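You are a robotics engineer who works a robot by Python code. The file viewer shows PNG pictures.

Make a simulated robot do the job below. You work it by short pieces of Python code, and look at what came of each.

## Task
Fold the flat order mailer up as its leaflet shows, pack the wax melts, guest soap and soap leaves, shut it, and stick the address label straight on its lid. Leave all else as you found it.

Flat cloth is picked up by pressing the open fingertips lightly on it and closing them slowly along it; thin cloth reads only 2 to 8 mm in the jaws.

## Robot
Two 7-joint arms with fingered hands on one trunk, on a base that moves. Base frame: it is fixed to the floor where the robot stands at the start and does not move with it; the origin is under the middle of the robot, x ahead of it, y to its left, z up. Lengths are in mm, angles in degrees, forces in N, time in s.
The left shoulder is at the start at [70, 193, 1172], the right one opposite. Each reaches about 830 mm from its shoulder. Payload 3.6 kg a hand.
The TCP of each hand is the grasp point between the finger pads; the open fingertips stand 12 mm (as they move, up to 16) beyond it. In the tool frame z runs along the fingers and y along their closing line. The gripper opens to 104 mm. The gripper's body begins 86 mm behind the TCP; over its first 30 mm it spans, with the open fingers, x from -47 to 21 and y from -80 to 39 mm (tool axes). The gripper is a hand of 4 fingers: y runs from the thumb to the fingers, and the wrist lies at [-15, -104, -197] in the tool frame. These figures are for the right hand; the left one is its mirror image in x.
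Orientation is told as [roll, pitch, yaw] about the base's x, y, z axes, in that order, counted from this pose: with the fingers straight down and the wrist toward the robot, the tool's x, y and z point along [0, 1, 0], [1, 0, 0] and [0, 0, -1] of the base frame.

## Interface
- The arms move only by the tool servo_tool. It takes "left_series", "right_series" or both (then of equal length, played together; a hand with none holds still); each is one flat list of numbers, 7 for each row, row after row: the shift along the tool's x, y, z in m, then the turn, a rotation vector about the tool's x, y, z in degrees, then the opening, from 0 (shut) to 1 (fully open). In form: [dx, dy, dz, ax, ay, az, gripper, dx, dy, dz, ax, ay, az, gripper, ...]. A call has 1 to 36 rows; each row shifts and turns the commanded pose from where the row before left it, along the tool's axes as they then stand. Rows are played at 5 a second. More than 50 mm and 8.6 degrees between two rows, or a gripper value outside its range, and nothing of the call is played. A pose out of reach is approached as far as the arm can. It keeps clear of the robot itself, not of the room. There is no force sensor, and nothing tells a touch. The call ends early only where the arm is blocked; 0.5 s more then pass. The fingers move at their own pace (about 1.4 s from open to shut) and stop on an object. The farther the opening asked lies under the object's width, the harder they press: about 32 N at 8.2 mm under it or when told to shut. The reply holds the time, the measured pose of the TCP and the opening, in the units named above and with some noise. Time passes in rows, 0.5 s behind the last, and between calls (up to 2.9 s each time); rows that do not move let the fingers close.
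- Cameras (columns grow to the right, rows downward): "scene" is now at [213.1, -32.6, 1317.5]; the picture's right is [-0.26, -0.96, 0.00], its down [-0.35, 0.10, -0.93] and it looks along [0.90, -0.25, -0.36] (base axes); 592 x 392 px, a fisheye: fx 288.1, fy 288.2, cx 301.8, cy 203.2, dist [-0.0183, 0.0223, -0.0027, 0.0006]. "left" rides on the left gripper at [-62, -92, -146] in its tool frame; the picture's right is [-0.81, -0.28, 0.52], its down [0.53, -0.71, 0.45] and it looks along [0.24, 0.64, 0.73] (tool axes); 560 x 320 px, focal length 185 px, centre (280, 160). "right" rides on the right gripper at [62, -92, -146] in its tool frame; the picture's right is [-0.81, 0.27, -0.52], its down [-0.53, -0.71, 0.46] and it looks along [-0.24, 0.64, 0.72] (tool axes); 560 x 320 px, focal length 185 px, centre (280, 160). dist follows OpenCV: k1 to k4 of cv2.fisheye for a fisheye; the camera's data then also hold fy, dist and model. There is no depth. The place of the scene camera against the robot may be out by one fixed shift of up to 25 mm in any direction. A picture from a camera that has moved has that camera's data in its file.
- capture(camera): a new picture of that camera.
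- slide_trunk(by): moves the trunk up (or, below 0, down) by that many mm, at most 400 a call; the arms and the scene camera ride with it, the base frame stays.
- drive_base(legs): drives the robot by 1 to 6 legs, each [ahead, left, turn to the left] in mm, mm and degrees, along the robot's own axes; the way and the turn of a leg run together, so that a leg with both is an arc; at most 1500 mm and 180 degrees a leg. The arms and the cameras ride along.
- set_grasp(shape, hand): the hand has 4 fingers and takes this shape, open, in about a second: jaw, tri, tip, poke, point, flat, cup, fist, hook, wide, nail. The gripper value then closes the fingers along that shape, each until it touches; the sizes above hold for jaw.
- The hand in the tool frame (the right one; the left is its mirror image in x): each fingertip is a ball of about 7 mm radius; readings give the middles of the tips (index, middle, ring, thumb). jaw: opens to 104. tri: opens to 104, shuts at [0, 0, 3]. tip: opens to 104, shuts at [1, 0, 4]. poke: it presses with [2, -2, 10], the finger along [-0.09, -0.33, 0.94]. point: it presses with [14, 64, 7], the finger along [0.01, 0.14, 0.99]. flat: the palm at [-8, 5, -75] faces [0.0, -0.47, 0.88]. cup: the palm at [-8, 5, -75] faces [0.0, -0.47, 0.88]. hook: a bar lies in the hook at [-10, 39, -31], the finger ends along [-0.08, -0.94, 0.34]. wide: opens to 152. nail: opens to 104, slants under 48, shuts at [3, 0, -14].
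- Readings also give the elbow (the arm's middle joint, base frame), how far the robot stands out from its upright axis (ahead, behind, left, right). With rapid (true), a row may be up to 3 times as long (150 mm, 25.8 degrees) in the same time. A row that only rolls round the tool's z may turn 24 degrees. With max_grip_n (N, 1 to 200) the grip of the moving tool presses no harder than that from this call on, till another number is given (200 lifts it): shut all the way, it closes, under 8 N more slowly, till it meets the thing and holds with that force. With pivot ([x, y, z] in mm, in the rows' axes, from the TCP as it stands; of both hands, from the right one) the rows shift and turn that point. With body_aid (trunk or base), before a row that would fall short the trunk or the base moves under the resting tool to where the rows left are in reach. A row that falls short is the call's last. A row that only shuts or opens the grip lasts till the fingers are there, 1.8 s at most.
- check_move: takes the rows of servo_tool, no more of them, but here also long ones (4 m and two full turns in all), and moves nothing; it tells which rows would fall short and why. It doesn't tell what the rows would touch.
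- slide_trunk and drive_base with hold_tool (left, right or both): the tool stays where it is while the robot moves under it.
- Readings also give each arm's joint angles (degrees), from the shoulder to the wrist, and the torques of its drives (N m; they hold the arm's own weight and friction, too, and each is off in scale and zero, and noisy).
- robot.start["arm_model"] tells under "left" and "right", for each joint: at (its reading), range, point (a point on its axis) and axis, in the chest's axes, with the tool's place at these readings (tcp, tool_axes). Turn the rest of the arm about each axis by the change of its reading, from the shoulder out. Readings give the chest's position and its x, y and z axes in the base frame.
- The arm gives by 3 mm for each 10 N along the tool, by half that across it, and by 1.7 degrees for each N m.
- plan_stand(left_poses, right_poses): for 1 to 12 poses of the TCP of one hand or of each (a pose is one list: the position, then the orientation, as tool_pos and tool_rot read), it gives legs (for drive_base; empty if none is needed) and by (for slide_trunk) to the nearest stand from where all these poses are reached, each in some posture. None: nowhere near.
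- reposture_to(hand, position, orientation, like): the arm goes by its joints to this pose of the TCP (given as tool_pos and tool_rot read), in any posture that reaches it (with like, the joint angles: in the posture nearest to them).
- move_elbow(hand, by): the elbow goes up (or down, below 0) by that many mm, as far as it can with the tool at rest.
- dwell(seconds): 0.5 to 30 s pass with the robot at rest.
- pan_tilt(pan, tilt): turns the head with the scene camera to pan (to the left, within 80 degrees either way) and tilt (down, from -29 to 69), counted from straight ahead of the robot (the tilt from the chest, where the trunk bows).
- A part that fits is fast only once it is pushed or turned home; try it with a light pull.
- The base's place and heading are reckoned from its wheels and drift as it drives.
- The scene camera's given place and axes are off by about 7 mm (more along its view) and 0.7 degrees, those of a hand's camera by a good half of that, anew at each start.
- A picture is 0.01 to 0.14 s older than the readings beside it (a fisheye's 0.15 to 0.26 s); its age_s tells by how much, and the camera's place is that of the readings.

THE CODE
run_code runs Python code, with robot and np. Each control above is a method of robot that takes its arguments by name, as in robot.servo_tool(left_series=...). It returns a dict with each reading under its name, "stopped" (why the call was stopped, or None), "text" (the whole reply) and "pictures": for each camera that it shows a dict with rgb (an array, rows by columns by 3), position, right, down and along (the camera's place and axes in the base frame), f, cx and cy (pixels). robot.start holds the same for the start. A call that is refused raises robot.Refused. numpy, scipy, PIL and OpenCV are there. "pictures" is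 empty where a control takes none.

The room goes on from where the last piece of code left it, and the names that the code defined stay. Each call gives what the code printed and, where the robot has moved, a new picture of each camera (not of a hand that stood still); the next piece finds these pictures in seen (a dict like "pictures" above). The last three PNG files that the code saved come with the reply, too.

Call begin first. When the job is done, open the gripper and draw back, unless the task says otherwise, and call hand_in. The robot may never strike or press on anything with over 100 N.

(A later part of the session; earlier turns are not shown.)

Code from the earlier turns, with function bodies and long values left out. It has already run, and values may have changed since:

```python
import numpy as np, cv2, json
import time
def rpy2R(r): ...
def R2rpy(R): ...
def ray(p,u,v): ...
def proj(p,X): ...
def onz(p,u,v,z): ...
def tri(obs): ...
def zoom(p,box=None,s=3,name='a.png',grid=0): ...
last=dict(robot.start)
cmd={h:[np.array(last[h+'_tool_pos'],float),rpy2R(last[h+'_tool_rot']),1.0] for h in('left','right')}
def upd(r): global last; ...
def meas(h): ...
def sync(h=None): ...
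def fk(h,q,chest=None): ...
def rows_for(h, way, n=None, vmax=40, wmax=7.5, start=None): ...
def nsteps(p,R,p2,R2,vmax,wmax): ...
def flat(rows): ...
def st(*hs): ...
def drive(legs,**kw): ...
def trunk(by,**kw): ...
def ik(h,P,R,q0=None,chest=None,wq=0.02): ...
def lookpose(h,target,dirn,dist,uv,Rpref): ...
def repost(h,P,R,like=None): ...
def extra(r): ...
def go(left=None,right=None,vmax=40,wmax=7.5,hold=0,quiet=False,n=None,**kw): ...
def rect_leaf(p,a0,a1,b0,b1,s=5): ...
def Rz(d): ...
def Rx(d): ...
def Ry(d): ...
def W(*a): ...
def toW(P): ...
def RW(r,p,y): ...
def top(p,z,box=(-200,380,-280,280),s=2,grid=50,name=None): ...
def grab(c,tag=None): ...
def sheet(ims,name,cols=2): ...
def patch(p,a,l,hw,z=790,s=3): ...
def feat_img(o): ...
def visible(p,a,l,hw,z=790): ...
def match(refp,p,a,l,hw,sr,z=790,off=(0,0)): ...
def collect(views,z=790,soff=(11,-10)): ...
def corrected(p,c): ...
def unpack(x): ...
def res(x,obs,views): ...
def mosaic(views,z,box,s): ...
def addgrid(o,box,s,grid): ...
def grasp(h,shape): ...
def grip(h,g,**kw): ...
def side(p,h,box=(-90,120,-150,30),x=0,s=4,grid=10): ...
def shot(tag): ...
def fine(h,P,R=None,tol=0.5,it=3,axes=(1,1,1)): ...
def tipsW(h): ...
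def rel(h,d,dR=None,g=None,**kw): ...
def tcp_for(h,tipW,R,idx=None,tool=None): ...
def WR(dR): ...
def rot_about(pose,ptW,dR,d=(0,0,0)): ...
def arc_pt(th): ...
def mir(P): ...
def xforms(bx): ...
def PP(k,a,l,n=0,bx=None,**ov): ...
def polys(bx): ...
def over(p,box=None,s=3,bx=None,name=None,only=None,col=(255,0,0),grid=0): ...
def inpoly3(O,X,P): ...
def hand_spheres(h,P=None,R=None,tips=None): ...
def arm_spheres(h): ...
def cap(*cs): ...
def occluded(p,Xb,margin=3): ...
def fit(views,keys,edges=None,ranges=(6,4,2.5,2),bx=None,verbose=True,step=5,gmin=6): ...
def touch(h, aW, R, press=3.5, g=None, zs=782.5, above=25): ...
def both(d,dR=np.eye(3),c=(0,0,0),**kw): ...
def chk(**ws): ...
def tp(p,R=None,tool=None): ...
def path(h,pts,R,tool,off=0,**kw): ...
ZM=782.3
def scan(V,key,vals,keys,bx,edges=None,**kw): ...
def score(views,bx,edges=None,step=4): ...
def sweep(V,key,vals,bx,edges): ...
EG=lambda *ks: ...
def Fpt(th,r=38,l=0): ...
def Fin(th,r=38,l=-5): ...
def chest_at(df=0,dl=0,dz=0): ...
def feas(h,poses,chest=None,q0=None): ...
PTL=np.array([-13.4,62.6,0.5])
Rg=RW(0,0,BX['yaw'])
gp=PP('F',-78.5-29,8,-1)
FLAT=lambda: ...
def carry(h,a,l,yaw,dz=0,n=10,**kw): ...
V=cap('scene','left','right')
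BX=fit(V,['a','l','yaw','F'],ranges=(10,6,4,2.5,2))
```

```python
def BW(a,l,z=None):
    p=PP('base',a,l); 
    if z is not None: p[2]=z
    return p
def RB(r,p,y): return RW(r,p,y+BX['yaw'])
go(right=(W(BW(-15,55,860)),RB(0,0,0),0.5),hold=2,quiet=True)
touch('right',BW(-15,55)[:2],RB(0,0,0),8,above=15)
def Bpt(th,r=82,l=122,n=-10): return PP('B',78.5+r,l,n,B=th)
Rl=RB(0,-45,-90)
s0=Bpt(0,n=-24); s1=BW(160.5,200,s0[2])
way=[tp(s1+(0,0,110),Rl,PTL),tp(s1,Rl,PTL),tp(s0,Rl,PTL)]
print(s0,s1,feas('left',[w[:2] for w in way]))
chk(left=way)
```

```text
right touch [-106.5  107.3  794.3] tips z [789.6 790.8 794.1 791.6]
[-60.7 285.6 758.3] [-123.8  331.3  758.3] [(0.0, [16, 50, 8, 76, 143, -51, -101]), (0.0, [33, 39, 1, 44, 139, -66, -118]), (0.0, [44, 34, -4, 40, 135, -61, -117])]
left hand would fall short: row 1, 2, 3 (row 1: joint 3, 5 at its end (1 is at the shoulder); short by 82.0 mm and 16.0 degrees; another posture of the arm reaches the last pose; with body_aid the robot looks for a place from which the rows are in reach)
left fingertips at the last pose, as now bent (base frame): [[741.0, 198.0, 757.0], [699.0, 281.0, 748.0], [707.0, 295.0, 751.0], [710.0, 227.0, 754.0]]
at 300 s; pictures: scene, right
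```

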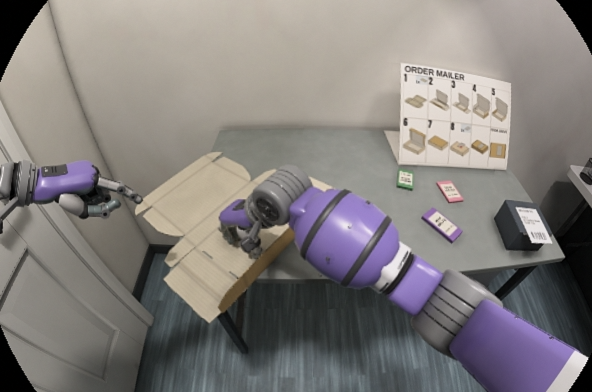

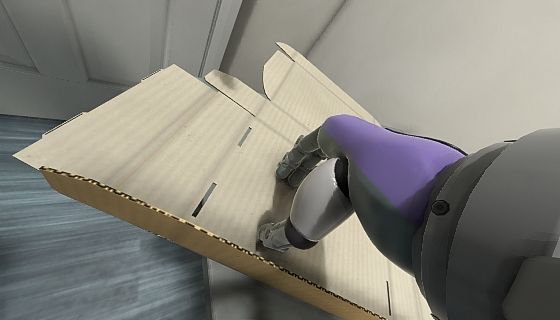

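```python
print(last['left_joint angles'])
def Rl_of(th): return RB(0,np.interp(th,[0,70,135],[-45,-45,-20]),-90)
full=[w[:2] for w in way]+[tp(Bpt(t,l=105),Rl_of(t),PTL)[:2] for t in(30,60,90,110,135)]
for q0 in([60,50,-50,70,-50,60,60],[70,45,-55,70,120,-60,-90]):
    print(q0)
    for x in feas('left',full,q0=q0): print('  ',x)
```

```text
[55.8, 99.5, -38.4, 115.3, 123.6, -37.0, -42.2]
[60, 50, -50, 70, -50, 60, 60]
   (0.0, [16, 58, -3, 76, -19, 47, 68])
   (0.0, [34, 44, -12, 44, -26, 63, 57])
   (0.0, [45, 38, -17, 40, -30, 58, 59])
   (0.0, [38, 45, -17, 61, -30, 45, 68])
   (0.0, [30, 50, -15, 77, -28, 36, 72])
   (0.0, [26, 63, -21, 96, -28, 19, 82])
   (0.0, [37, 74, -39, 106, -30, 6, 92])
   (0.1, [22, 62, -15, 114, -111, 28, 165])
[70, 45, -55, 70, 120, -60, -90]
   (0.0, [17, 49, 9, 76, 141, -51, -100])
   (0.0, [33, 38, 3, 44, 138, -66, -117])
   (0.0, [44, 33, -3, 40, 133, -61, -116])
   (0.0, [36, 38, -3, 62, 133, -50, -104])
   (0.0, [28, 42, -2, 77, 132, -41, -96])
   (0.0, [22, 55, -10, 96, 128, -24, -81])
   (0.0, [29, 71, -29, 106, 123, -10, -64])
   (0.1, [22, 62, -15, 114, 69, -28, -15])
at 300 s; pictures: none, as the robot has not moved
```

```python
repost('left',way[0][0],way[0][1],[20,52,0,76,138,-51,-97])
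chk(left=[(*f,None) for f in full[1:]])
```

```text
left [669.8 296.7 824.4] [ -0.3 -44.9 -48.4] err [0. 0. 0.] 0.0 w 96.0 q [18, 48, 10, 76, 139, -52, -98]
every row is in reach
at 303 s; pictures: scene, left
```

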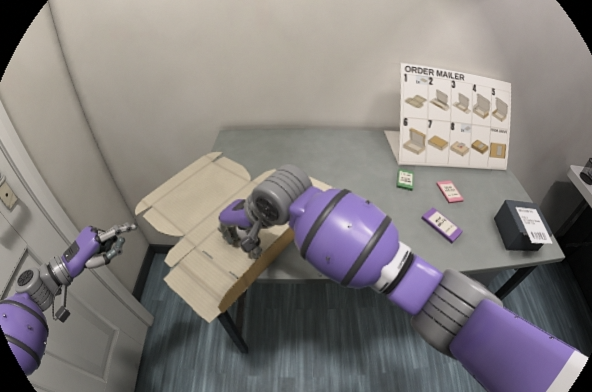

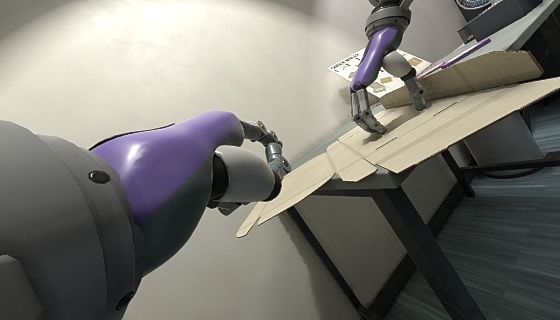

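```python
go(left=way[1],vmax=25,hold=1,quiet=True)
fine('left',way[1][0],Rl,tol=1); offL=cmd['left'][0]-meas('left')[0]
path('left',[s0,Bpt(0,n=-15)],Rl,PTL,offL,vmax=15)
def lpath(pts,Rs,**kw):
    kw.setdefault('quiet',True)
    return go(left=[(W(p)-R@PTL+offL,R,None) for p,R in zip(pts,Rs)],**kw)
ths=np.arange(0,61,5.); ls=np.interp(ths,[0,20,60],[122,120,110])
lpath([Bpt(t,l=l) for t,l in zip(ths,ls)],[Rl_of(t) for t in ths],vmax=8,hold=2)
V=cap('scene','left','right'); print(tipsW('left')[0],Bpt(60,l=110),toW(meas('right')[0]))
FR_=lambda:EG('OL','OR','IL','IR','F','FL','FR')
b=fit(V,['a','l','yaw','F'],FR_())
b['B']=sweep(V,'B',np.arange(30,80,1.5),b,EG('BL','BR'))
b['lid']=sweep(V,'lid',np.arange(-10,40,1.),b,EG('DR','T','TL','TR'))
b=fit(V,['a','l','yaw','F','B','lid','DL'],bx=b)
sheet([over(V[0],(100,80,400,340),2,b),over(V[1],(240,0,560,260),2,b)],'a.png')
```

```text
[-69.1 251.2 849.7] [-69.9 252.3 848.3] [-107.4  106.7  792.7]
{'a': -55.8, 'l': 82.5, 'yaw': 53.3, 'F': 95.4} n [106, 151, 104] med 0.49
B 57.0 2493 2nd 1560
lid 8.0 3789 2nd -522
{'a': -55.9, 'l': 81.9, 'yaw': 53.1, 'F': 95.3, 'B': 58.1, 'lid': 6.3, 'DL': 6.3} n [264, 353, 160] med 0.29
at 312 s; pictures: scene, left, a.png
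```

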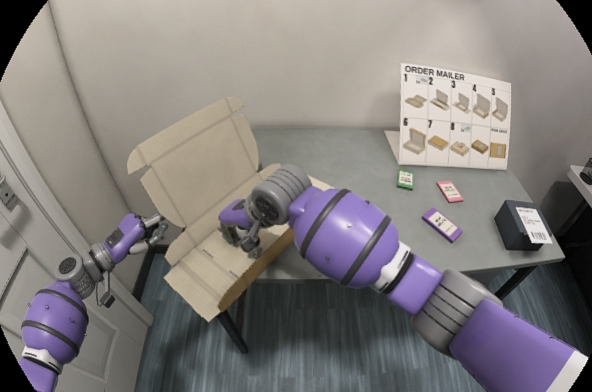

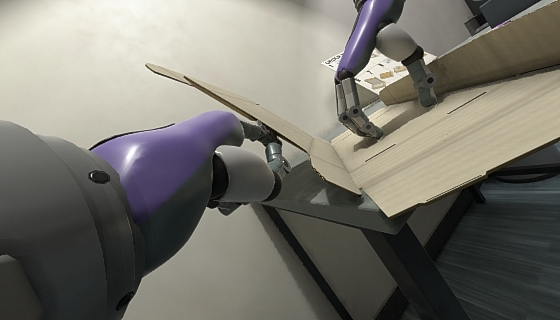

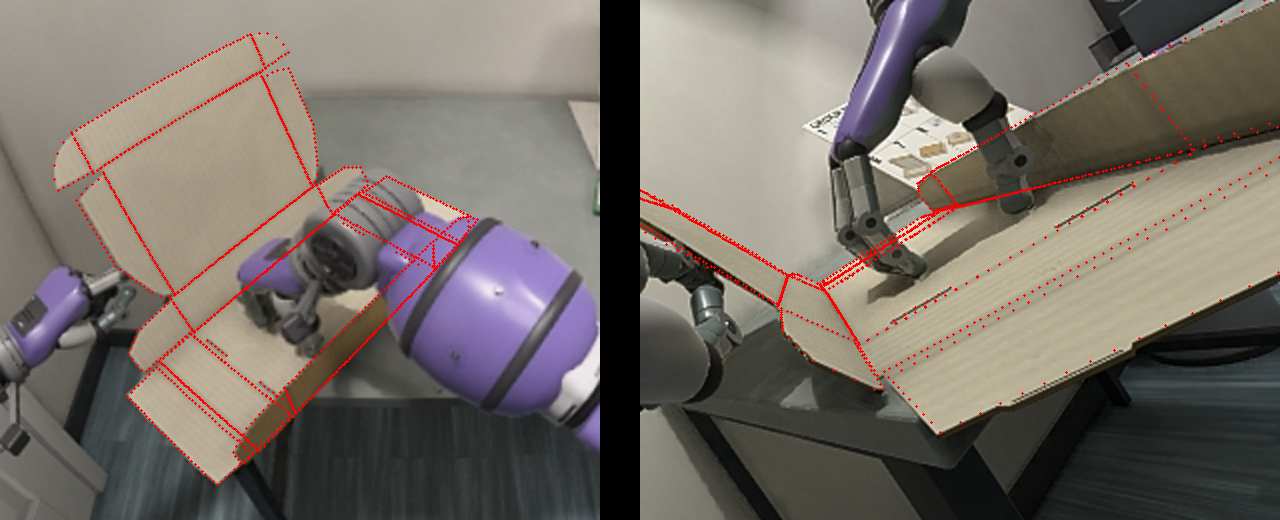

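```python
BX.update(a=b['a'],l=b['l'],yaw=b['yaw'],F=b['F'])
ths=np.arange(65,107,5.); ls=np.interp(ths,[60,100],[110,92]); rs=np.interp(ths,[60,105],[82,72])
lpath([Bpt(t,r,l) for t,l,r in zip(ths,ls,rs)],[Rl_of(t) for t in ths],vmax=8,hold=2)
V=cap('scene','left','right'); print(tipsW('left')[0],Bpt(105,72,92),toW(meas('right')[0]))
b=fit(V,['a','l','yaw','F'],FR_(),bx=b)
b['B']=sweep(V,'B',np.arange(85,115,1.5),b,EG('BL','BR'))
b['lid']=sweep(V,'lid',np.arange(-10,40,1.),b,EG('DR','T','TL','TR'))
b=fit(V,['a','l','yaw','F','B','lid','DL'],bx=b)
sheet([over(V[0],(100,50,400,330),2,b),over(V[1],(240,0,560,280),2,b)],'a.png')
```

```text
[-84.4 193.1 856.9] [-87.8 192.7 854.4] [-107.1  107.1  794.1]
{'a': -55.9, 'l': 83.2, 'yaw': 53.4, 'F': 95.6} n [109, 150, 103] med 0.49
B 97.0 2085 2nd 805
lid 9.0 6209 2nd -307
{'a': -56.8, 'l': 82.0, 'yaw': 53.2, 'F': 96.9, 'B': 98.3, 'lid': 6.9, 'DL': 8.2} n [282, 293, 135] med 0.47
at 315 s; pictures: scene, left, a.png
```

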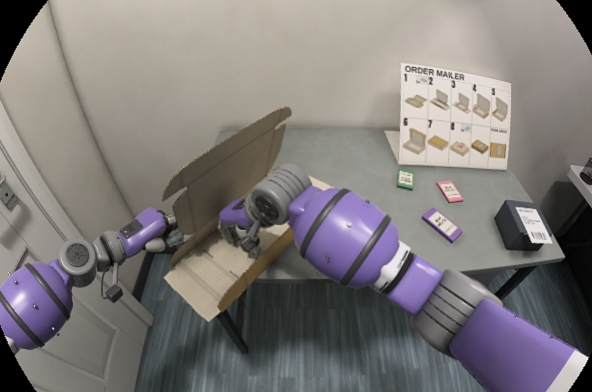

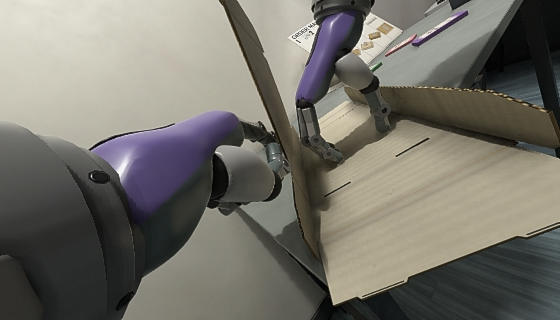

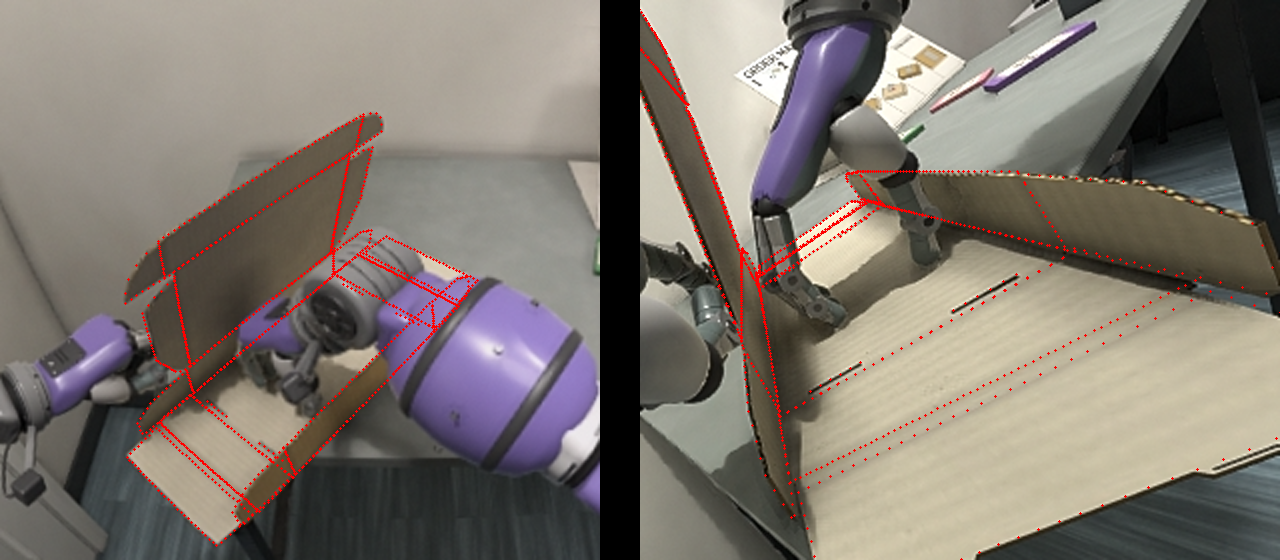

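```python
ths=np.arange(100,49,-7.)
lpath([Bpt(t,72,96) for t in ths],[Rl_of(t) for t in ths],vmax=10,hold=3)
V=cap('scene','left','right')
b=fit(V,['a','l','yaw','F'],FR_(),bx=b); b['lid']=0;b['DL']=0
b['B']=sweep(V,'B',np.arange(45,85,1.5),b,EG('BL','BR','DR','T'))
BX=fit(V,['a','l','yaw','F','B','lid','DL'],bx=b)
def pdist(X,P):
    n=np.cross(P[1]-P[0],P[-1]-P[0]); n/=np.linalg.norm(n); h=(X-P[0])@n; Q=X-h[:,None]*n
    sg=np.array([np.cross(P[(i+1)%len(P)]-P[i],Q-P[i])@n for i in range(len(P))]); ins=(sg>=0).all(0)|(sg<=0).all(0)
    de=np.full(len(X),1e9)
    for i in range(len(P)):
        A,B=P[i],P[(i+1)%len(P)]; t=np.clip((X-A)@(B-A)/((B-A)@(B-A)),0,1); de=np.minimum(de,np.linalg.norm(X-A-t[:,None]*(B-A),axis=1))
    return np.where(ins,np.abs(h),de)
def clear(h,P=None,R=None,tips=None,bx=None,lim=8,show=True):
    sp=hand_spheres(h,P,R,tips); X=toW(sp[:,:3]); out={}
    if P is None: P,R=meas(h)
    for k,Pl in polys(BX if bx is None else bx).items():
        d=pdist(X,Pl)-sp[:,3]-1; i=d.argmin()
        if d[i]<lim: out[k]=(round(float(d[i])),np.round(R.T@(sp[i,:3]-P)).astype(int).tolist())
    d=X[:,2]-sp[:,3]-780.5; d[(X[:,0]<-176-sp[:,3])|(X[:,1]>262+sp[:,3])]=999; i=d.argmin()
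    if d[i]<lim: out['table']=(round(float(d[i])),np.round(R.T@(sp[i,:3]-P)).astype(int).tolist())
    if show: print(h,out)
    return out
def jawtips(h,g):
    m=1 if h=='right' else -1; y=7+52*g
    return [[6*m,y,3.6],[-11*m,y,4.2],[-27*m,y+1,0],[0,-y-1,2.6]]
POINT={'right':[[13.4,62.6,0.5],[-9.1,-6.6,-57.3],[-24.7,-10.1,-63.5],[18.5,30.0,-26.9]]}
POKE={'right':[[1.8,0.4,3.2],[-8.8,-4.1,-46.8],[-24.9,-6.7,-55.3],[7.5,-3.2,-40.8]]}
for D_ in(POINT,POKE): D_['left']=(np.array(D_['right'])*[-1,1,1]).tolist()
for Bt,ld in[(128,8),(132,9)]:
    clear('right',W(BW(-83,65,793)),RB(0,0,0),jawtips('right',0.27),dict(BX,B=Bt,lid=ld),15)
    for pt in(-20,-10):
        clear('left',W(Bpt(Bt+6,66,80))-RB(0,pt,-90)@PTL,RB(0,pt,-90),POINT['left'],dict(BX,B=Bt,lid=ld),10)
```

```text
{'a': -56.6, 'l': 81.9, 'yaw': 53.1, 'F': 95.1} n [109, 134, 103] med 0.49
B 58.5 4903 2nd 1054
{'a': -56.2, 'l': 82.1, 'yaw': 53.1, 'F': 94.9, 'B': 59.4, 'lid': -0.9, 'DL': 2.3} n [288, 350, 190] med 0.48
right {'base': (-2, [-11, 21, 4]), 'F': (8, [6, 21, 4]), 'lid': (15, [-30, 25, -85]), 'T': (11, [-15, -68, -150]), 'table': (1, [-11, 21, 4])}
left {'lid': (-2, [-13, 63, 0]), 'DL': (5, [-19, 30, -27])}
left {'lid': (-2, [-13, 63, 1]), 'DL': (10, [-18, 30, -27])}
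right {'base': (-2, [-11, 21, 4]), 'F': (8, [6, 21, 4]), 'lid': (1, [-30, 25, -85]), 'T': (-8, [-15, -50, -127]), 'table': (1, [-11, 21, 4])}
left {'lid': (-2, [-13, 63, 0]), 'DL': (7, [-19, 30, -27])}
left {'lid': (-2, [-13, 63, 1])}
at 317 s; pictures: scene, left
```

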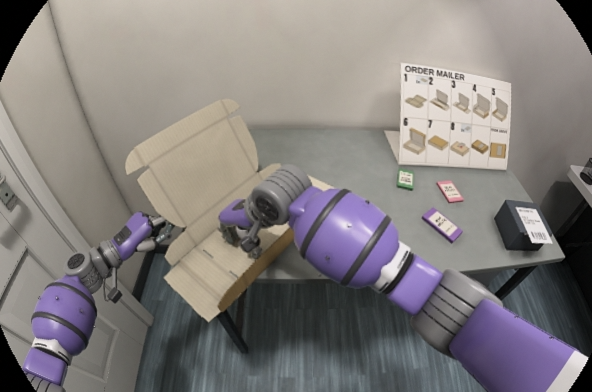

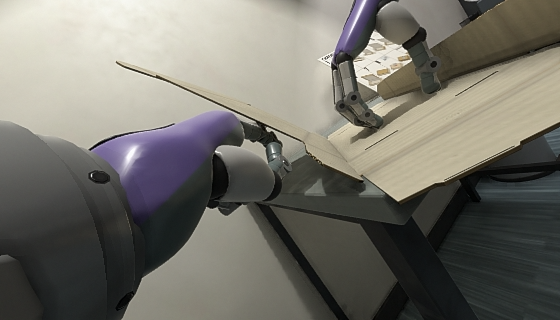

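```python
rel('right',(0,0,25),vmax=10)
Rs=RB(0,-4,0)
go(right=[(W(BW(-15,55,860)),None,0.27),(W(BW(-82,65,860)),Rs,0.27)],vmax=20,hold=2,quiet=True)
touch('right',BW(-82,65)[:2],Rs,7,above=50,zs=781.8)
ths=np.arange(55,116,6.); ls=np.interp(ths,[55,100],[96,82]); rs=np.interp(ths,[60,115],[72,62])
Rl_of=lambda th: RB(0,np.interp(th,[0,70,130],[-45,-45,-15]),-90)
chk(left=[(W(Bpt(t,62,82))-Rl_of(t)@PTL,Rl_of(t)) for t in(70,90,110,135)])
lpath([Bpt(t,r,l) for t,l,r in zip(ths,ls,rs)],[Rl_of(t) for t in ths],vmax=8,hold=1)
def look_B(guess):
    global V,b
    V=cap('scene','left','right')
    b=fit(V,['a','l','yaw'],FR_(),bx=dict(BX,B=guess,lid=5),verbose=False)
    b['B']=sweep(V,'B',np.arange(guess-15,guess+12,1.5),b,EG('BL','BR'))
    b['lid']=sweep(V,'lid',np.arange(-10,25,1.),b,EG('DR','T','TL','TR'))
    b=fit(V,['a','l','yaw','F','B','lid','DL'],bx=b)
look_B(110); print(tipsW('left')[0]-Bpt(115,62,82))
sheet([over(V[0],(100,50,400,330),2,b),over(V[1],(240,0,560,280),2,b)],'a.png')
```

```text
right touch [-157.1   55.9  794. ] tips z [791.4 791.9 795.8 789.1]
every row is in reach
B 98.0 767 2nd 608
lid -1.0 4083 2nd -958
{'a': -54.3, 'l': 74.1, 'yaw': 53.4, 'F': 105.4, 'B': 92.2, 'lid': 4.2, 'DL': -3.7} n [219, 183, 38] med 0.5
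[ 1.2 -0.   3.8]
at 326 s; pictures: scene, right, left, a.png
```

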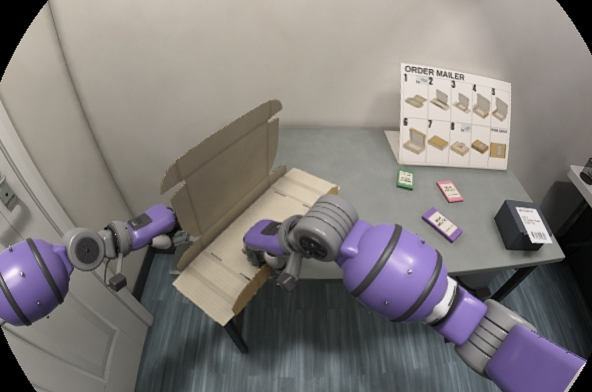

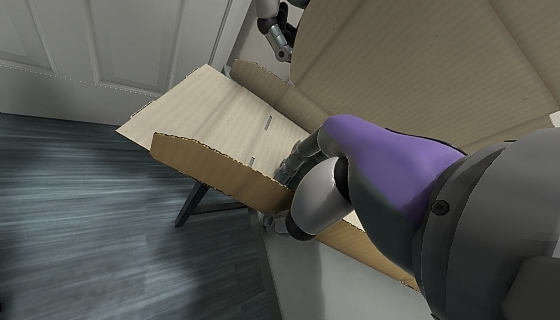

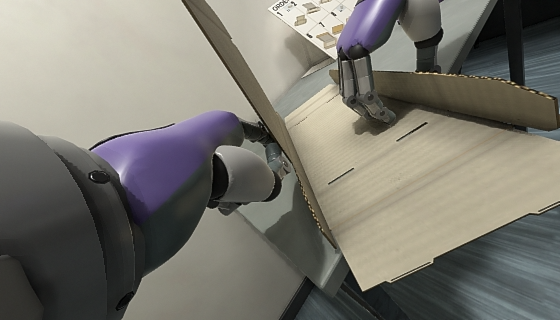

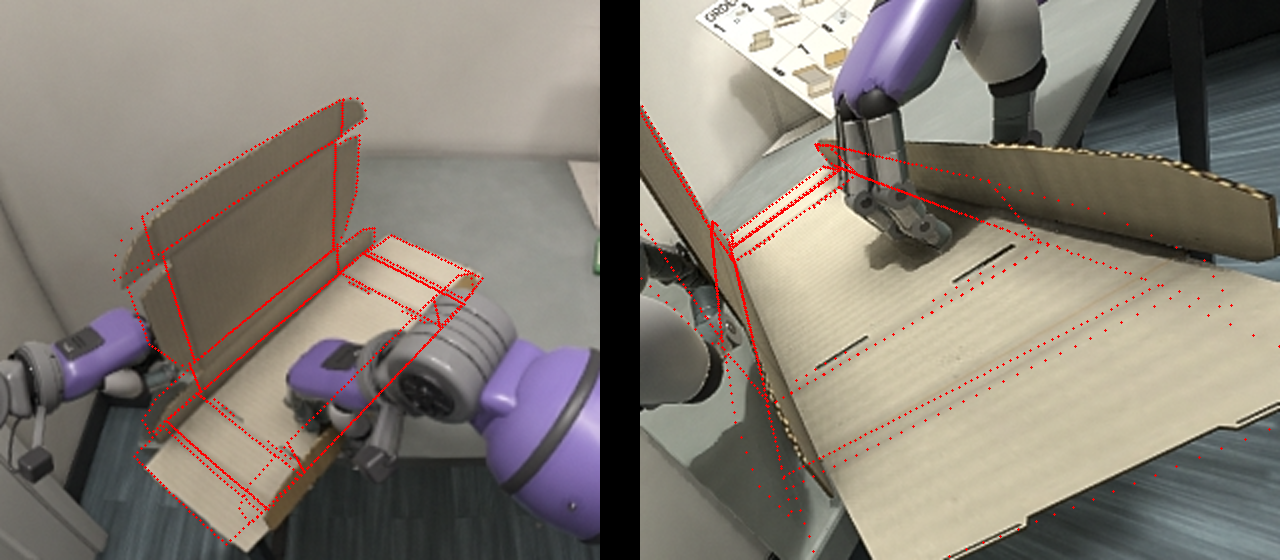

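```python
def multi(V,keys,spread,bx,edges=None,n=14,seed=0,ranges=(12,8,5,3,2)):
    rng=np.random.default_rng(seed); best=None
    for i in range(n):
        b0=dict(bx)
        if i:
            for k,s_ in zip(keys,spread): b0[k]+=rng.uniform(-s_,s_)
        try: bb=fit(V,keys,edges,ranges=ranges,bx=b0,verbose=False,step=8)
        except Exception as e: continue
        sc=score(V,bb,edges)
        if best is None or sc>best[0]: best=(sc,bb)
    print('score',round(best[0]))
    return fit(V,keys,edges,bx=best[1],ranges=(3,2))
t0=time.time()
b=multi(V,['a','l','yaw','F','B','lid'],[12,12,4,6,8,3],dict(BX,a=-62,l=68,yaw=57,B=98,lid=5,F=95))
print(time.time()-t0,tipsW('right'),toW(cmd['right'][0]))
sheet([over(V[0],(100,50,400,330),2,b),over(V[1],(240,0,560,280),2,b)],'a.png')
```

```text
score 24705
{'a': -58.5, 'l': 66.7, 'yaw': 56.5, 'F': 96.6, 'B': 93.7, 'lid': 1.8} n [364, 279, 147] med 0.5
6.948159694671631 [[-149.3   76.8  791.6]
 [-136.5   65.3  792.1]
 [-122.9   57.3  796. ]
 [-170.2   37.7  790.5]] [-156.4   54.2  785.9]
at 326 s; pictures: a.png
```

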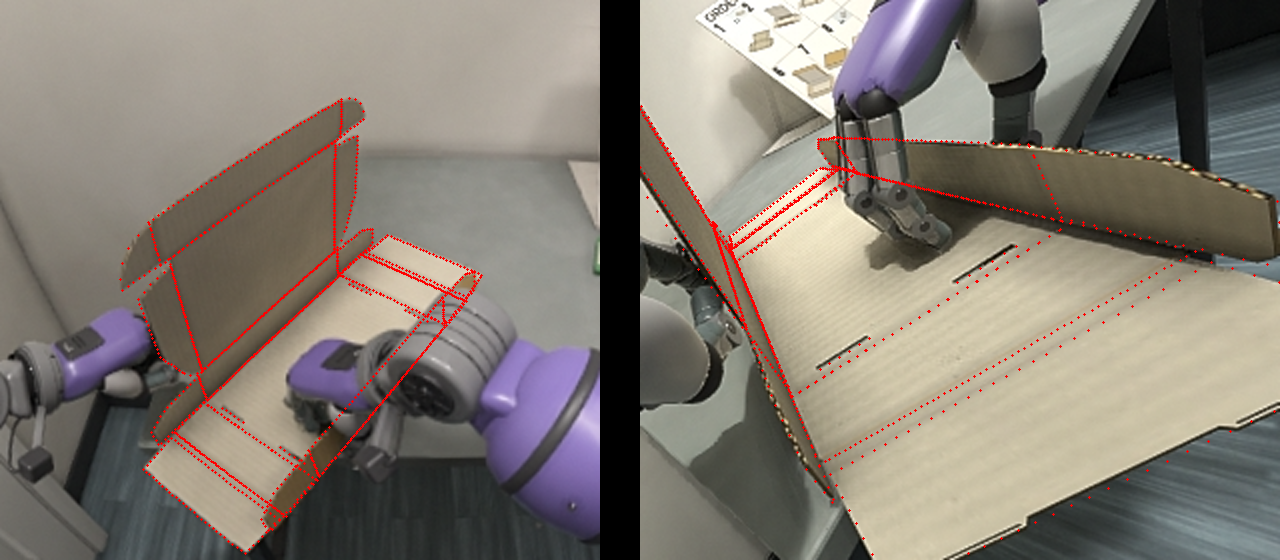

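```python
BX.update({k:b[k] for k in('a','l','yaw','F')})
go(right=(cmd['right'][0]+cmd['right'][1]@np.array([0,-7.0,0]),None,0.14),n=3,hold=2,quiet=True); print(tipsW('right'))
def toB(P): return (np.array(P)-[BX['a'],BX['l'],ZM])@Rz(BX['yaw'])
t=toB(tipsW('left')[0]); print('finger',t,np.hypot(t[0]-78.5,t[2]),np.degrees(np.arctan2(t[2],t[0]-78.5)))
ths=np.arange(102,124,5.)
lpath([Bpt(t,60,80) for t in ths],[Rl_of(max(t,115)) for t in ths],vmax=6,hold=1)
V=cap('scene','left','right')
b=multi(V,['a','l','yaw','F','B','lid','pitch','z'],[4,4,2,4,8,3,1,1],dict(BX,B=116,lid=3),n=8)
print(tipsW('left')[0]-Bpt(122,60,80)); clear('right',bx=b,lim=20)
sheet([over(V[0],(100,50,400,330),2,b),over(V[1],(240,0,560,280),2,b)],'a.png')
```

```text
[[-161.2   58.7  790.1]
 [-146.5   51.2  790.2]
 [-132.3   39.9  792.7]
 [-165.5   44.4  789.8]]
finger [81.  83.4 64.1] 64.12107932334813 87.72888548882293
score 18050
{'a': -53.3, 'l': 71.3, 'yaw': 56.9, 'F': 101.5, 'B': 119.6, 'lid': 4.8, 'pitch': 0.4, 'z': -1.2} n [318, 262, 146] med 0.53
[1.4 0.9 2.1]
right {'base': (1, [6, 9, 3]), 'F': (1, [1, -10, 2]), 'table': (2, [1, -10, 2])}
at 330 s; pictures: scene, right, left, a.png
```

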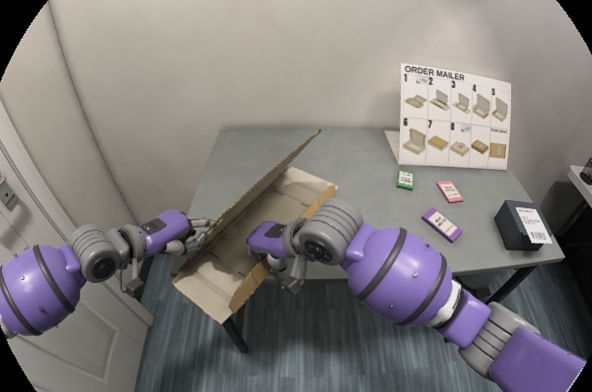

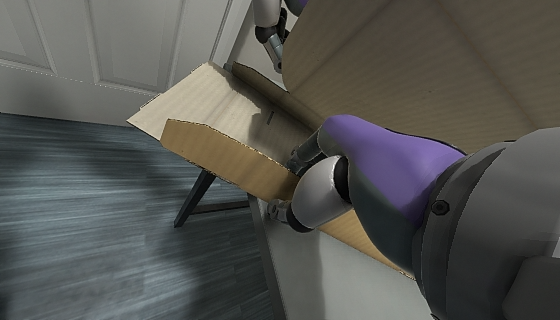

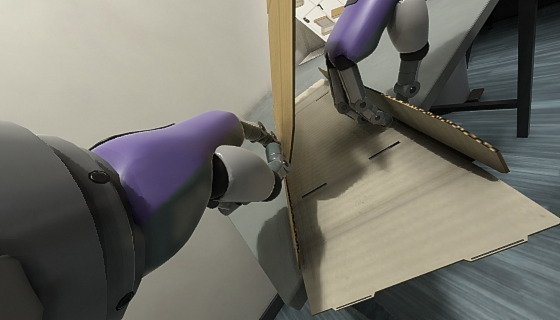

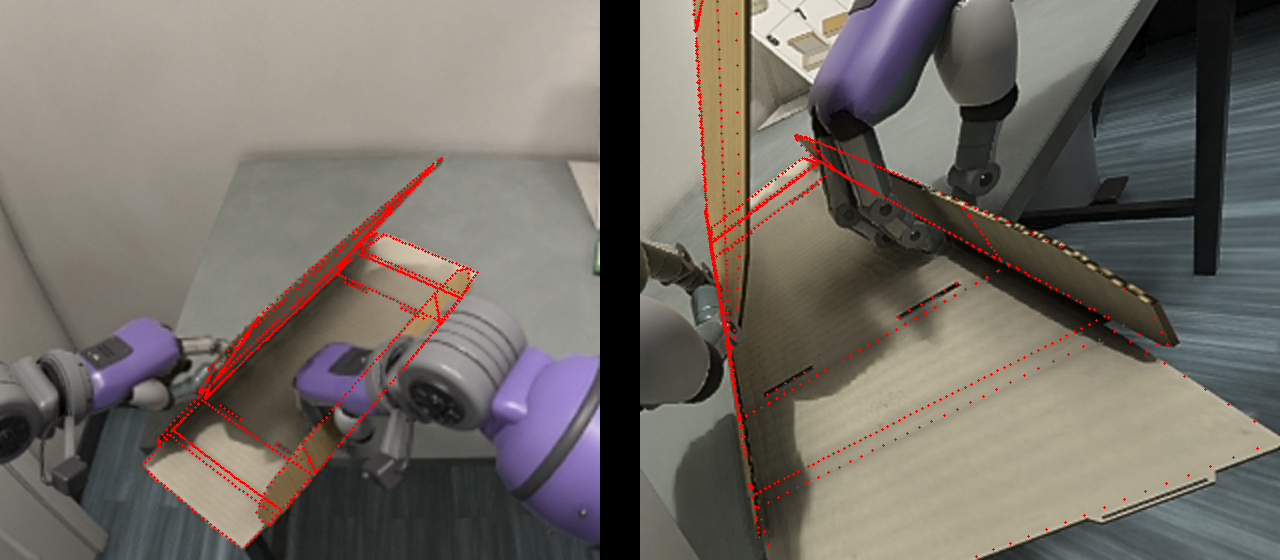

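```python
ths=[126,130,134]
lpath([Bpt(t,60,80) for t in ths],[Rl_of(t) for t in ths],vmax=6,hold=2)
V=cap('scene','left','right')
b=multi(V,['a','l','yaw','F','B','lid','pitch','z'],[3,3,1,4,5,3,1,1],dict(b,B=130,lid=5),n=6)
print(tipsW('left')[0]-Bpt(134,60,80)); clear('right',bx=b,lim=20)
sheet([over(V[0],(100,50,400,330),2,b),over(V[1],(240,0,560,280),2,b)],'a.png')
ths=np.arange(128,70,-7.)
lpath([Bpt(t,63,85) for t in ths],[Rl_of(max(t,100)) for t in ths],vmax=8,hold=3)
V=cap('scene','left','right')
b=multi(V,['a','l','yaw','F','B','lid'],[3,3,1,4,6,3],dict(b,B=85,lid=0,pitch=0,z=0),n=6)
sheet([over(V[0],(100,50,400,330),2,b),over(V[1],(240,0,560,280),2,b)],'b.png')
```

```text
score 17511
{'a': -52.5, 'l': 71.7, 'yaw': 57.0, 'F': 101.6, 'B': 130.3, 'lid': 4.6, 'pitch': -0.1, 'z': -0.8} n [342, 230, 146] med 0.47
[ 3.  -0.8  4. ]
right {'base': (1, [6, 9, 3]), 'F': (1, [6, 9, 3]), 'lid': (13, [5, 25, -85]), 'T': (19, [-15, -68, -150]), 'table': (2, [1, -10, 2])}
score 24519
{'a': -53.9, 'l': 70.5, 'yaw': 57.0, 'F': 105.4, 'B': 87.3, 'lid': 2.1} n [363, 326, 163] med 0.45
at 334 s; pictures: scene, left, a.png, b.png
```

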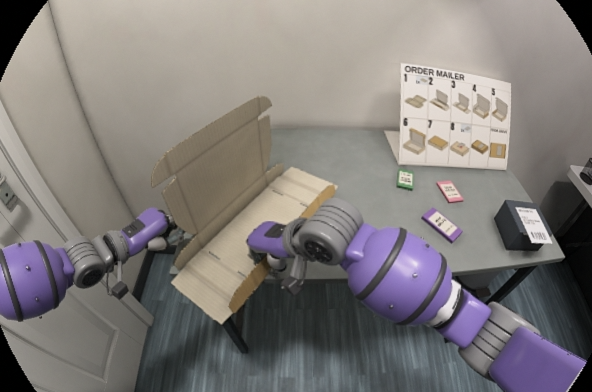

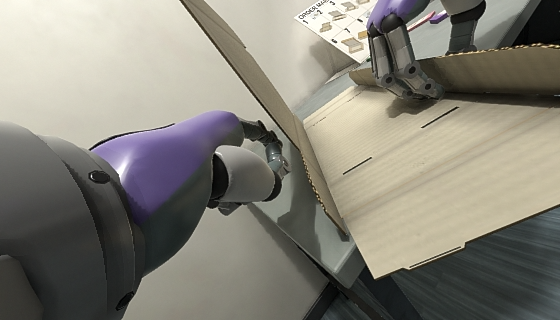

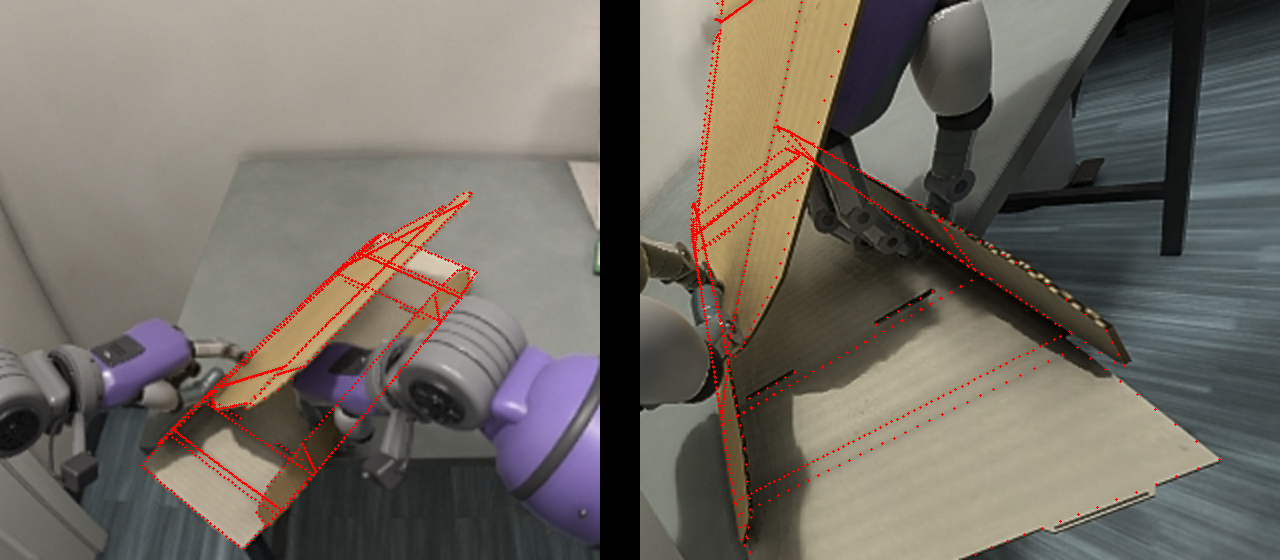

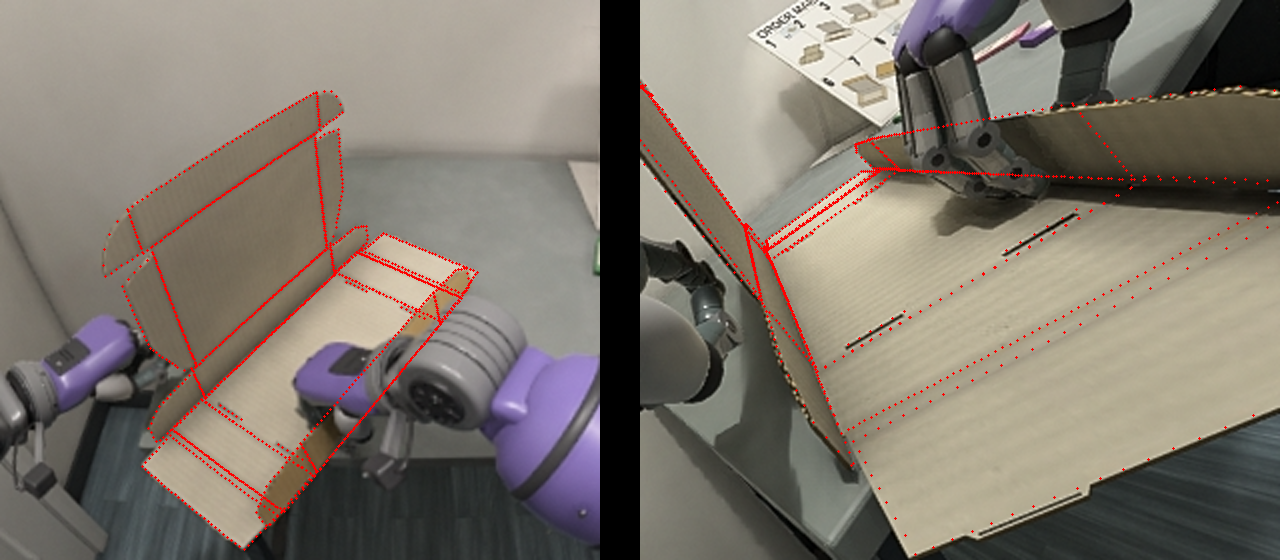

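```python
BX=dict(b)
rel('right',(0,0,12),vmax=6)
grip('right',0.4,hold=2)
rel('right',(0,0,70),vmax=15)
lpath([Bpt(75,75,230)],[Rl_of(100)],vmax=20,hold=2)
V=cap('scene','left','right')
BX=multi(V,['a','l','yaw','F','B','lid'],[3,3,1,6,3,3],dict(BX,F=96),n=5)
BX=fit(V,['a','l','yaw','F','B','lid','OL','OR','FL','FR','BL','BR','DL','DR','T'])
sheet([over(V[1],(240,0,560,320),2),over(V[2],(0,0,320,320),2)],'b.png')
```

```text
score 31200
{'a': -54.1, 'l': 71.0, 'yaw': 56.8, 'F': 103.5, 'B': 87.5, 'lid': 1.9} n [329, 458, 269] med 0.26
{'a': -53.9, 'l': 71.8, 'yaw': 56.8, 'F': 103.1, 'B': 86.9, 'lid': 2.8, 'OL': 0.1, 'OR': 0.7, 'FL': -2.0, 'FR': -1.3, 'BL': 1.7, 'BR': 1.6, 'DL': 4.2, 'DR': 1.7, 'T': 0.2} n [329, 441, 264] med 0.26
at 340 s; pictures: scene, right, left, b.png
```

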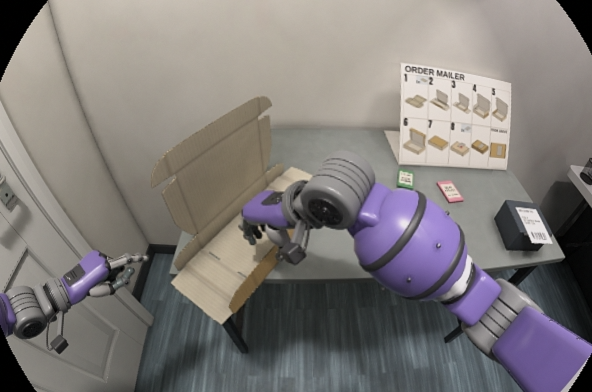

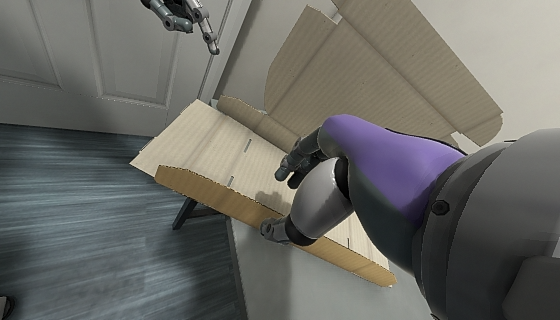

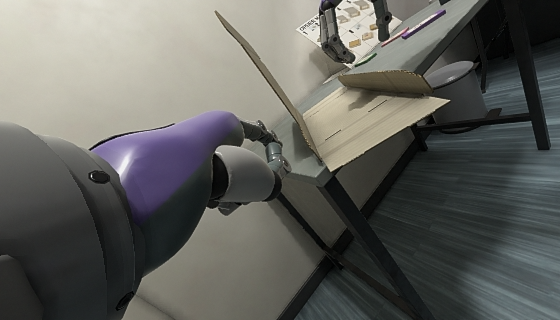

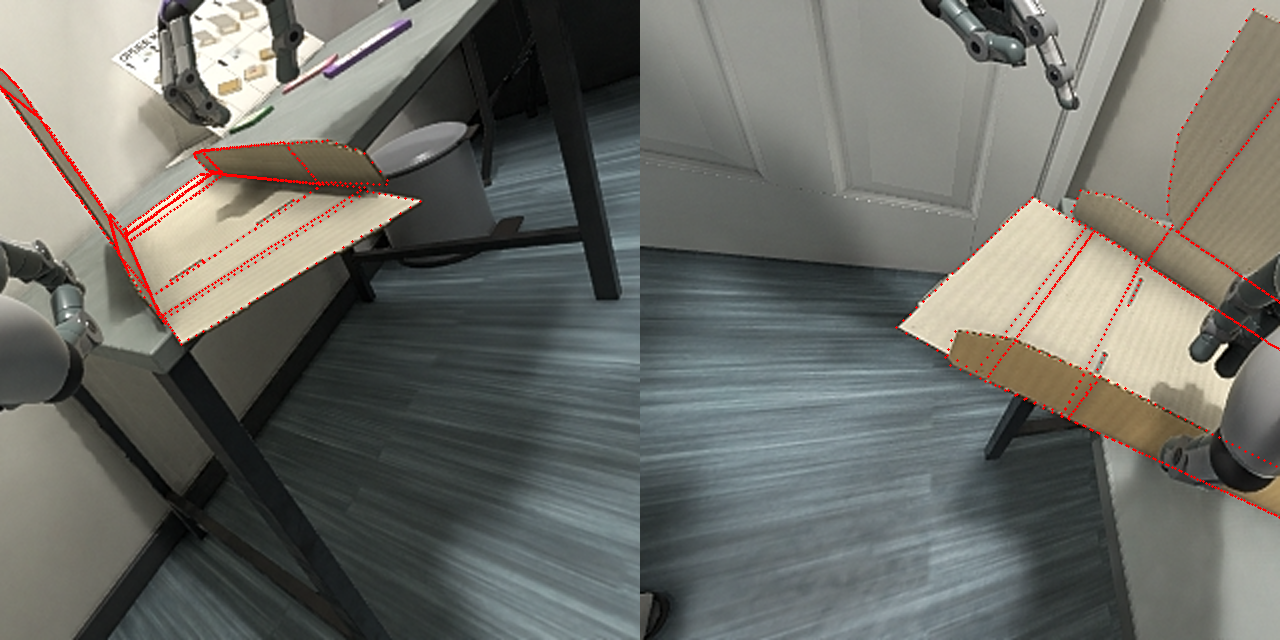

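```python
_hs0=hand_spheres
def hand_spheres(h,P=None,R=None,tips=None):
    if P is None: P,R=meas(h)
    tips=np.array(last[h+'_fingertips'] if tips is None else tips,float); m=1 if h=='right' else -1
    sp=[]
    def seg(a,b,r0,r1,n):
        for t in np.linspace(0,1,n): sp.append((*(np.array(a)*(1-t)+np.array(b)*t),r0*(1-t)+r1*t))
    for i in range(3):
        mc=np.array([m*(3-17*i),33,-80]); tp=tips[i]
        if tp[2]<-35: pip=np.array([tp[0],31,-30]); dip=np.array([tp[0],2,-31]); seg(mc,pip,10,9,5);seg(pip,dip,9,9,4);seg(dip,tp,9,7,3)
        else:
            d=tp-mc;L=np.linalg.norm(d); off=np.sqrt(max(45.5**2-(L/2)**2,0))*0.9; nn=np.array([0,d[2],-d[1]])/L
            pip=mc+d*0.54+nn*off; dip=pip*0.42+tp*0.58+nn*min(3,off/3); seg(mc,pip,10,9.5,5); seg(pip,dip,9.5,8.5,4); seg(dip,tp,8,7,4)
    t3=tips[3]; tb=np.array([0,-31,-95])
    if t3[2]<-35: tm=np.array([0,-48,-53]); ip=np.array([m*4,-23,-25])
    elif t3[1]>15: tm=np.array([m*4,-26,-52]); ip=np.array([m*12,4,-25])
    elif t3[2]<-10: tm=np.array([0,-44+(t3[1]+30)*.2,-52]); ip=t3+np.array([0,-24,-5])
    else: tm=np.array([0,-36+min(0,t3[1])*0.22,-50]); ip=t3*0.62+tm*0.38+np.array([0,-5,2])
    seg(tb,tm,17,12,4); seg(tm,ip,11,9.5,4); seg(ip,t3,9,7,4)
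    for x in(5,-12,-30): seg((m*x,25,-85),(m*(-12+(x+12)*.7),-45,-118),17,20,6)
    seg((m*-15,-50,-127),(m*-15,-104,-197),40,52,4); seg((m*20,-80,-150),(m*62,-98,-156),18,24,3)
    sp=np.array(sp); return np.c_[sp[:,:3]@R.T+P,sp[:,3]]
def minclear(h,P,R,tips,PL,skip=None):
    sp=hand_spheres(h,P,R,tips); X=toW(sp[:,:3]); best=(99,None)
    for k,Pl in PL.items():
        d=pdist(X,Pl)-sp[:,3]-1
        if skip is not None and k in skip[0]: d[np.linalg.norm(X-skip[1],axis=1)<skip[2]]=99
        if d.min()<best[0]: best=(round(float(d.min()),1),k)
    return best
PKL=np.array(POKE['left'][0]); PKR=np.array(POKE['right'][0])
def Ept(k,th,r=55,hgt=30,n=-9.0,bx=None):
    sa=-1 if k[0]=='F' else 1; sg=1 if k[1]=='L' else -1
    return PP(k,sa*(78.5+hgt),sg*(117.5+r),n,bx=bx,**{k:th})
def best_orient(h,k,grid,tips,tipi=0,ths=(-15,0,25,50,75,100,120,135),bx=None):
    bx=dict(BX if bx is None else bx); PLs=[polys(dict(bx,**{k:max(t,0)})) for t in ths]; out=[]
    for o in grid:
        R=RB(*o); c=[minclear(h,W(Ept(k,t,bx=bx))-R@np.array(tips[tipi]),R,tips,PL,([k],Ept(k,t,bx=bx),24)) for t,PL in zip(ths,PLs)]
        out.append((min(c),o))
    return sorted(out,key=lambda x:-x[0][0])
bx=dict(BX,F=89,FL=0,FR=0,BL=0,BR=0)
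grid=[(r,p,y) for r in(-15,0,15) for p in(-10,-25,-40) for y in(-90,-70,-50)]
print(best_orient('left','BL',grid,POKE['left'],bx=bx)[:8])
print(best_orient('left','FL',grid,POKE['left'],bx=dict(bx,BL=90))[:8])
```

```text
[((4.2, 'BL'), (15, -40, -90)), ((3.7, 'DL'), (0, -25, -70)), ((3.5, 'BL'), (0, -40, -70)), ((2.8, 'BL'), (0, -25, -50)), ((2.8, 'BL'), (15, -25, -70)), ((2.7, 'BL'), (15, -25, -90)), ((-0.7, 'BL'), (-15, -40, -50)), ((-2.6, 'BL'), (15, -40, -70))]
[((7.6, 'FL'), (0, -40, -90)), ((7.4, 'FL'), (0, -40, -70)), ((6.7, 'FL'), (-15, -40, -50)), ((5.7, 'FL'), (-15, -40, -70)), ((4.9, 'FL'), (-15, -40, -90)), ((4.9, 'FL'), (15, -40, -90)), ((4.6, 'FL'), (0, -25, -90)), ((4.5, 'FL'), (0, -25, -70))]
at 340 s; pictures: none, as the robot has not moved
```

```python
go(right=(W(BW(0,-25,870)),RB(0,0,0),0.6),hold=2,quiet=True)
touch('right',BW(0,-25)[:2],RB(0,0,0),7,above=30)
grasp('left','poke')
Rk=RB(0,-10,-88)
def Fin(th,r=34,l=98): return PP('F',-78.5-r,l,8.0,F=th)
s0=Fin(118)
way=[tp(BW(60,260,900),RB(0,-25,-88),PKL),tp(s0+(0,0,70),Rk,PKL),tp(s0+(0,0,35),Rk,PKL)]
assert chk(left=way)
go(left=way,vmax=30,hold=1)
fine('left',way[-1][0],Rk,tol=0.8); offL=cmd['left'][0]-meas('left')[0]
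path('left',[s0]+[Fin(t) for t in np.linspace(110,70,8)],Rk,PKL,offL,vmax=8,hold=2)
V=cap('scene','left','right'); b=fit(V,['F'],bx=dict(BX,F=76),edges=EG('F','FL','FR')); print(tipsW('left')[0]-Fin(70))
path('left',[Fin(t) for t in np.linspace(75,112,5)],Rk,PKL,offL,vmax=8,hold=2)
V=cap('scene','left','right'); b['F']=sweep(V,'F',np.arange(70,110,1.5),b,EG('F','FL','FR')); BX=fit(V,['a','l','yaw','F'],bx=b)
```

```text
right touch [-32.1  60.3 793.2] tips z [789.6 788.9 793.5 790.8]
every row is in reach
left [594.6  20.3 846. ] [  0.5 -10.1 -43.3] err [ 0.3  0.6 -0.6] 0.6 w 0.1 q [114, 56, -117, 125, 19, -42, 76]
{'F': 73.6} n [43, 82, 10] med 0.54
[-0.3  0.7  1.4]
F 86.5 4568 2nd 1170
{'a': -56.1, 'l': 70.5, 'yaw': 56.9, 'F': 90.0} n [206, 202, 33] med 0.46
at 357 s; pictures: scene, right, left
```

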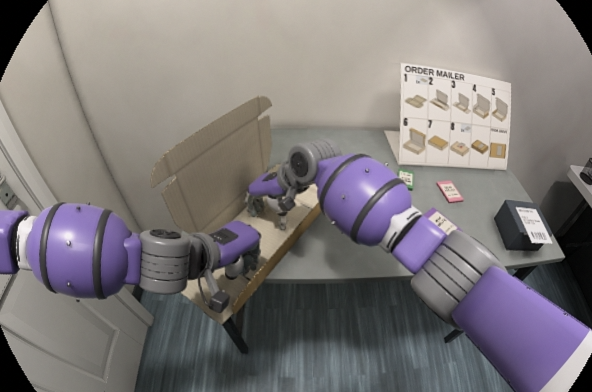

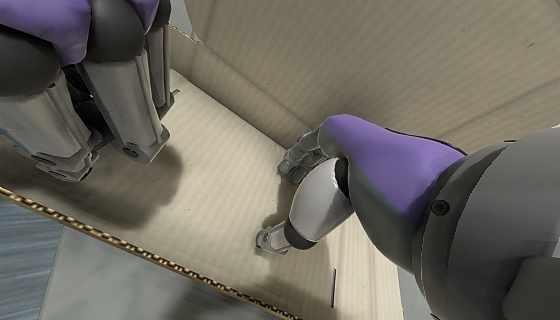

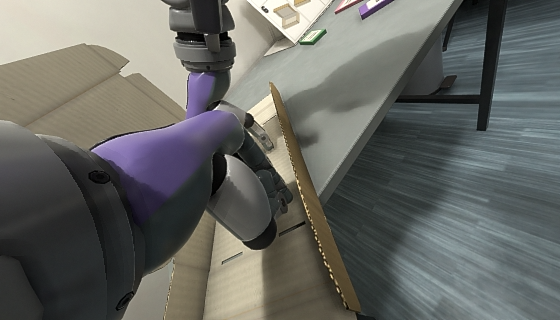

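```python
rel('left',(0,0,45),vmax=15)
Re=RB(5,-32,-78)
print(best_orient('left','BL',[(5,-32,-78),(8,-35,-82),(0,-30,-72)],POKE['left']))
def ear_fold(h,k,R,tool,thmax=135,start=-18,back=70):
    s0=Ept(k,start)
    way=[tp(s0+(0,0,45),R,tool)]
    go(**{h:way},vmax=25,hold=1,quiet=True)
    fine(h,way[-1][0],R,tol=0.8); o=cmd[h][0]-meas(h)[0]
    path(h,[s0],R,tool,o,vmax=12)
    path(h,[Ept(k,t) for t in np.linspace(-8,thmax,20)],R,tool,o,vmax=9,hold=2)
    return o
def ear_look(k,g,w=25,extra_keys=()):
    global V,BX
    V=cap('scene','left','right'); b=dict(BX); b[k]=sweep(V,k,np.arange(g-w,g+w,1.5),b,EG(k))
    b=fit(V,['a','l','yaw','F','B',k,*extra_keys],bx=b); return b
go(left=tp(BW(20,215,880),Re,PKL),vmax=25,quiet=True)
offL=ear_fold('left','BL',Re,PKL,133)
b=ear_look('BL',128); print(tipsW('left')[0]-Ept('BL',133))
sheet([over(V[1],(200,0,560,320),2,b),over(V[2],(0,0,320,320),2,b)],'a.png')
path('left',[Ept('BL',t) for t in np.linspace(125,60,8)],Re,PKL,offL,vmax=10,hold=2)
BX=ear_look('BL',85)
sheet([over(V[1],(200,0,560,320),2),over(V[2],(0,0,320,320),2)],'b.png')
```

```text
[((5.1, 'BL'), (5, -32, -78)), ((4.8, 'DL'), (0, -30, -72)), ((4.7, 'BL'), (8, -35, -82))]
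BL 130.0 589 2nd 359
{'a': -55.0, 'l': 71.2, 'yaw': 56.6, 'F': 88.7, 'B': 84.3, 'BL': 128.8} n [221, 263, 53] med 0.43
[-1.8 -2.3 -0.5]
BL 88.5 1788 2nd 307
{'a': -54.8, 'l': 71.1, 'yaw': 56.9, 'F': 88.8, 'B': 83.7, 'BL': 88.1} n [261, 334, 73] med 0.41
at 371 s; pictures: scene, left, a.png, b.png
```

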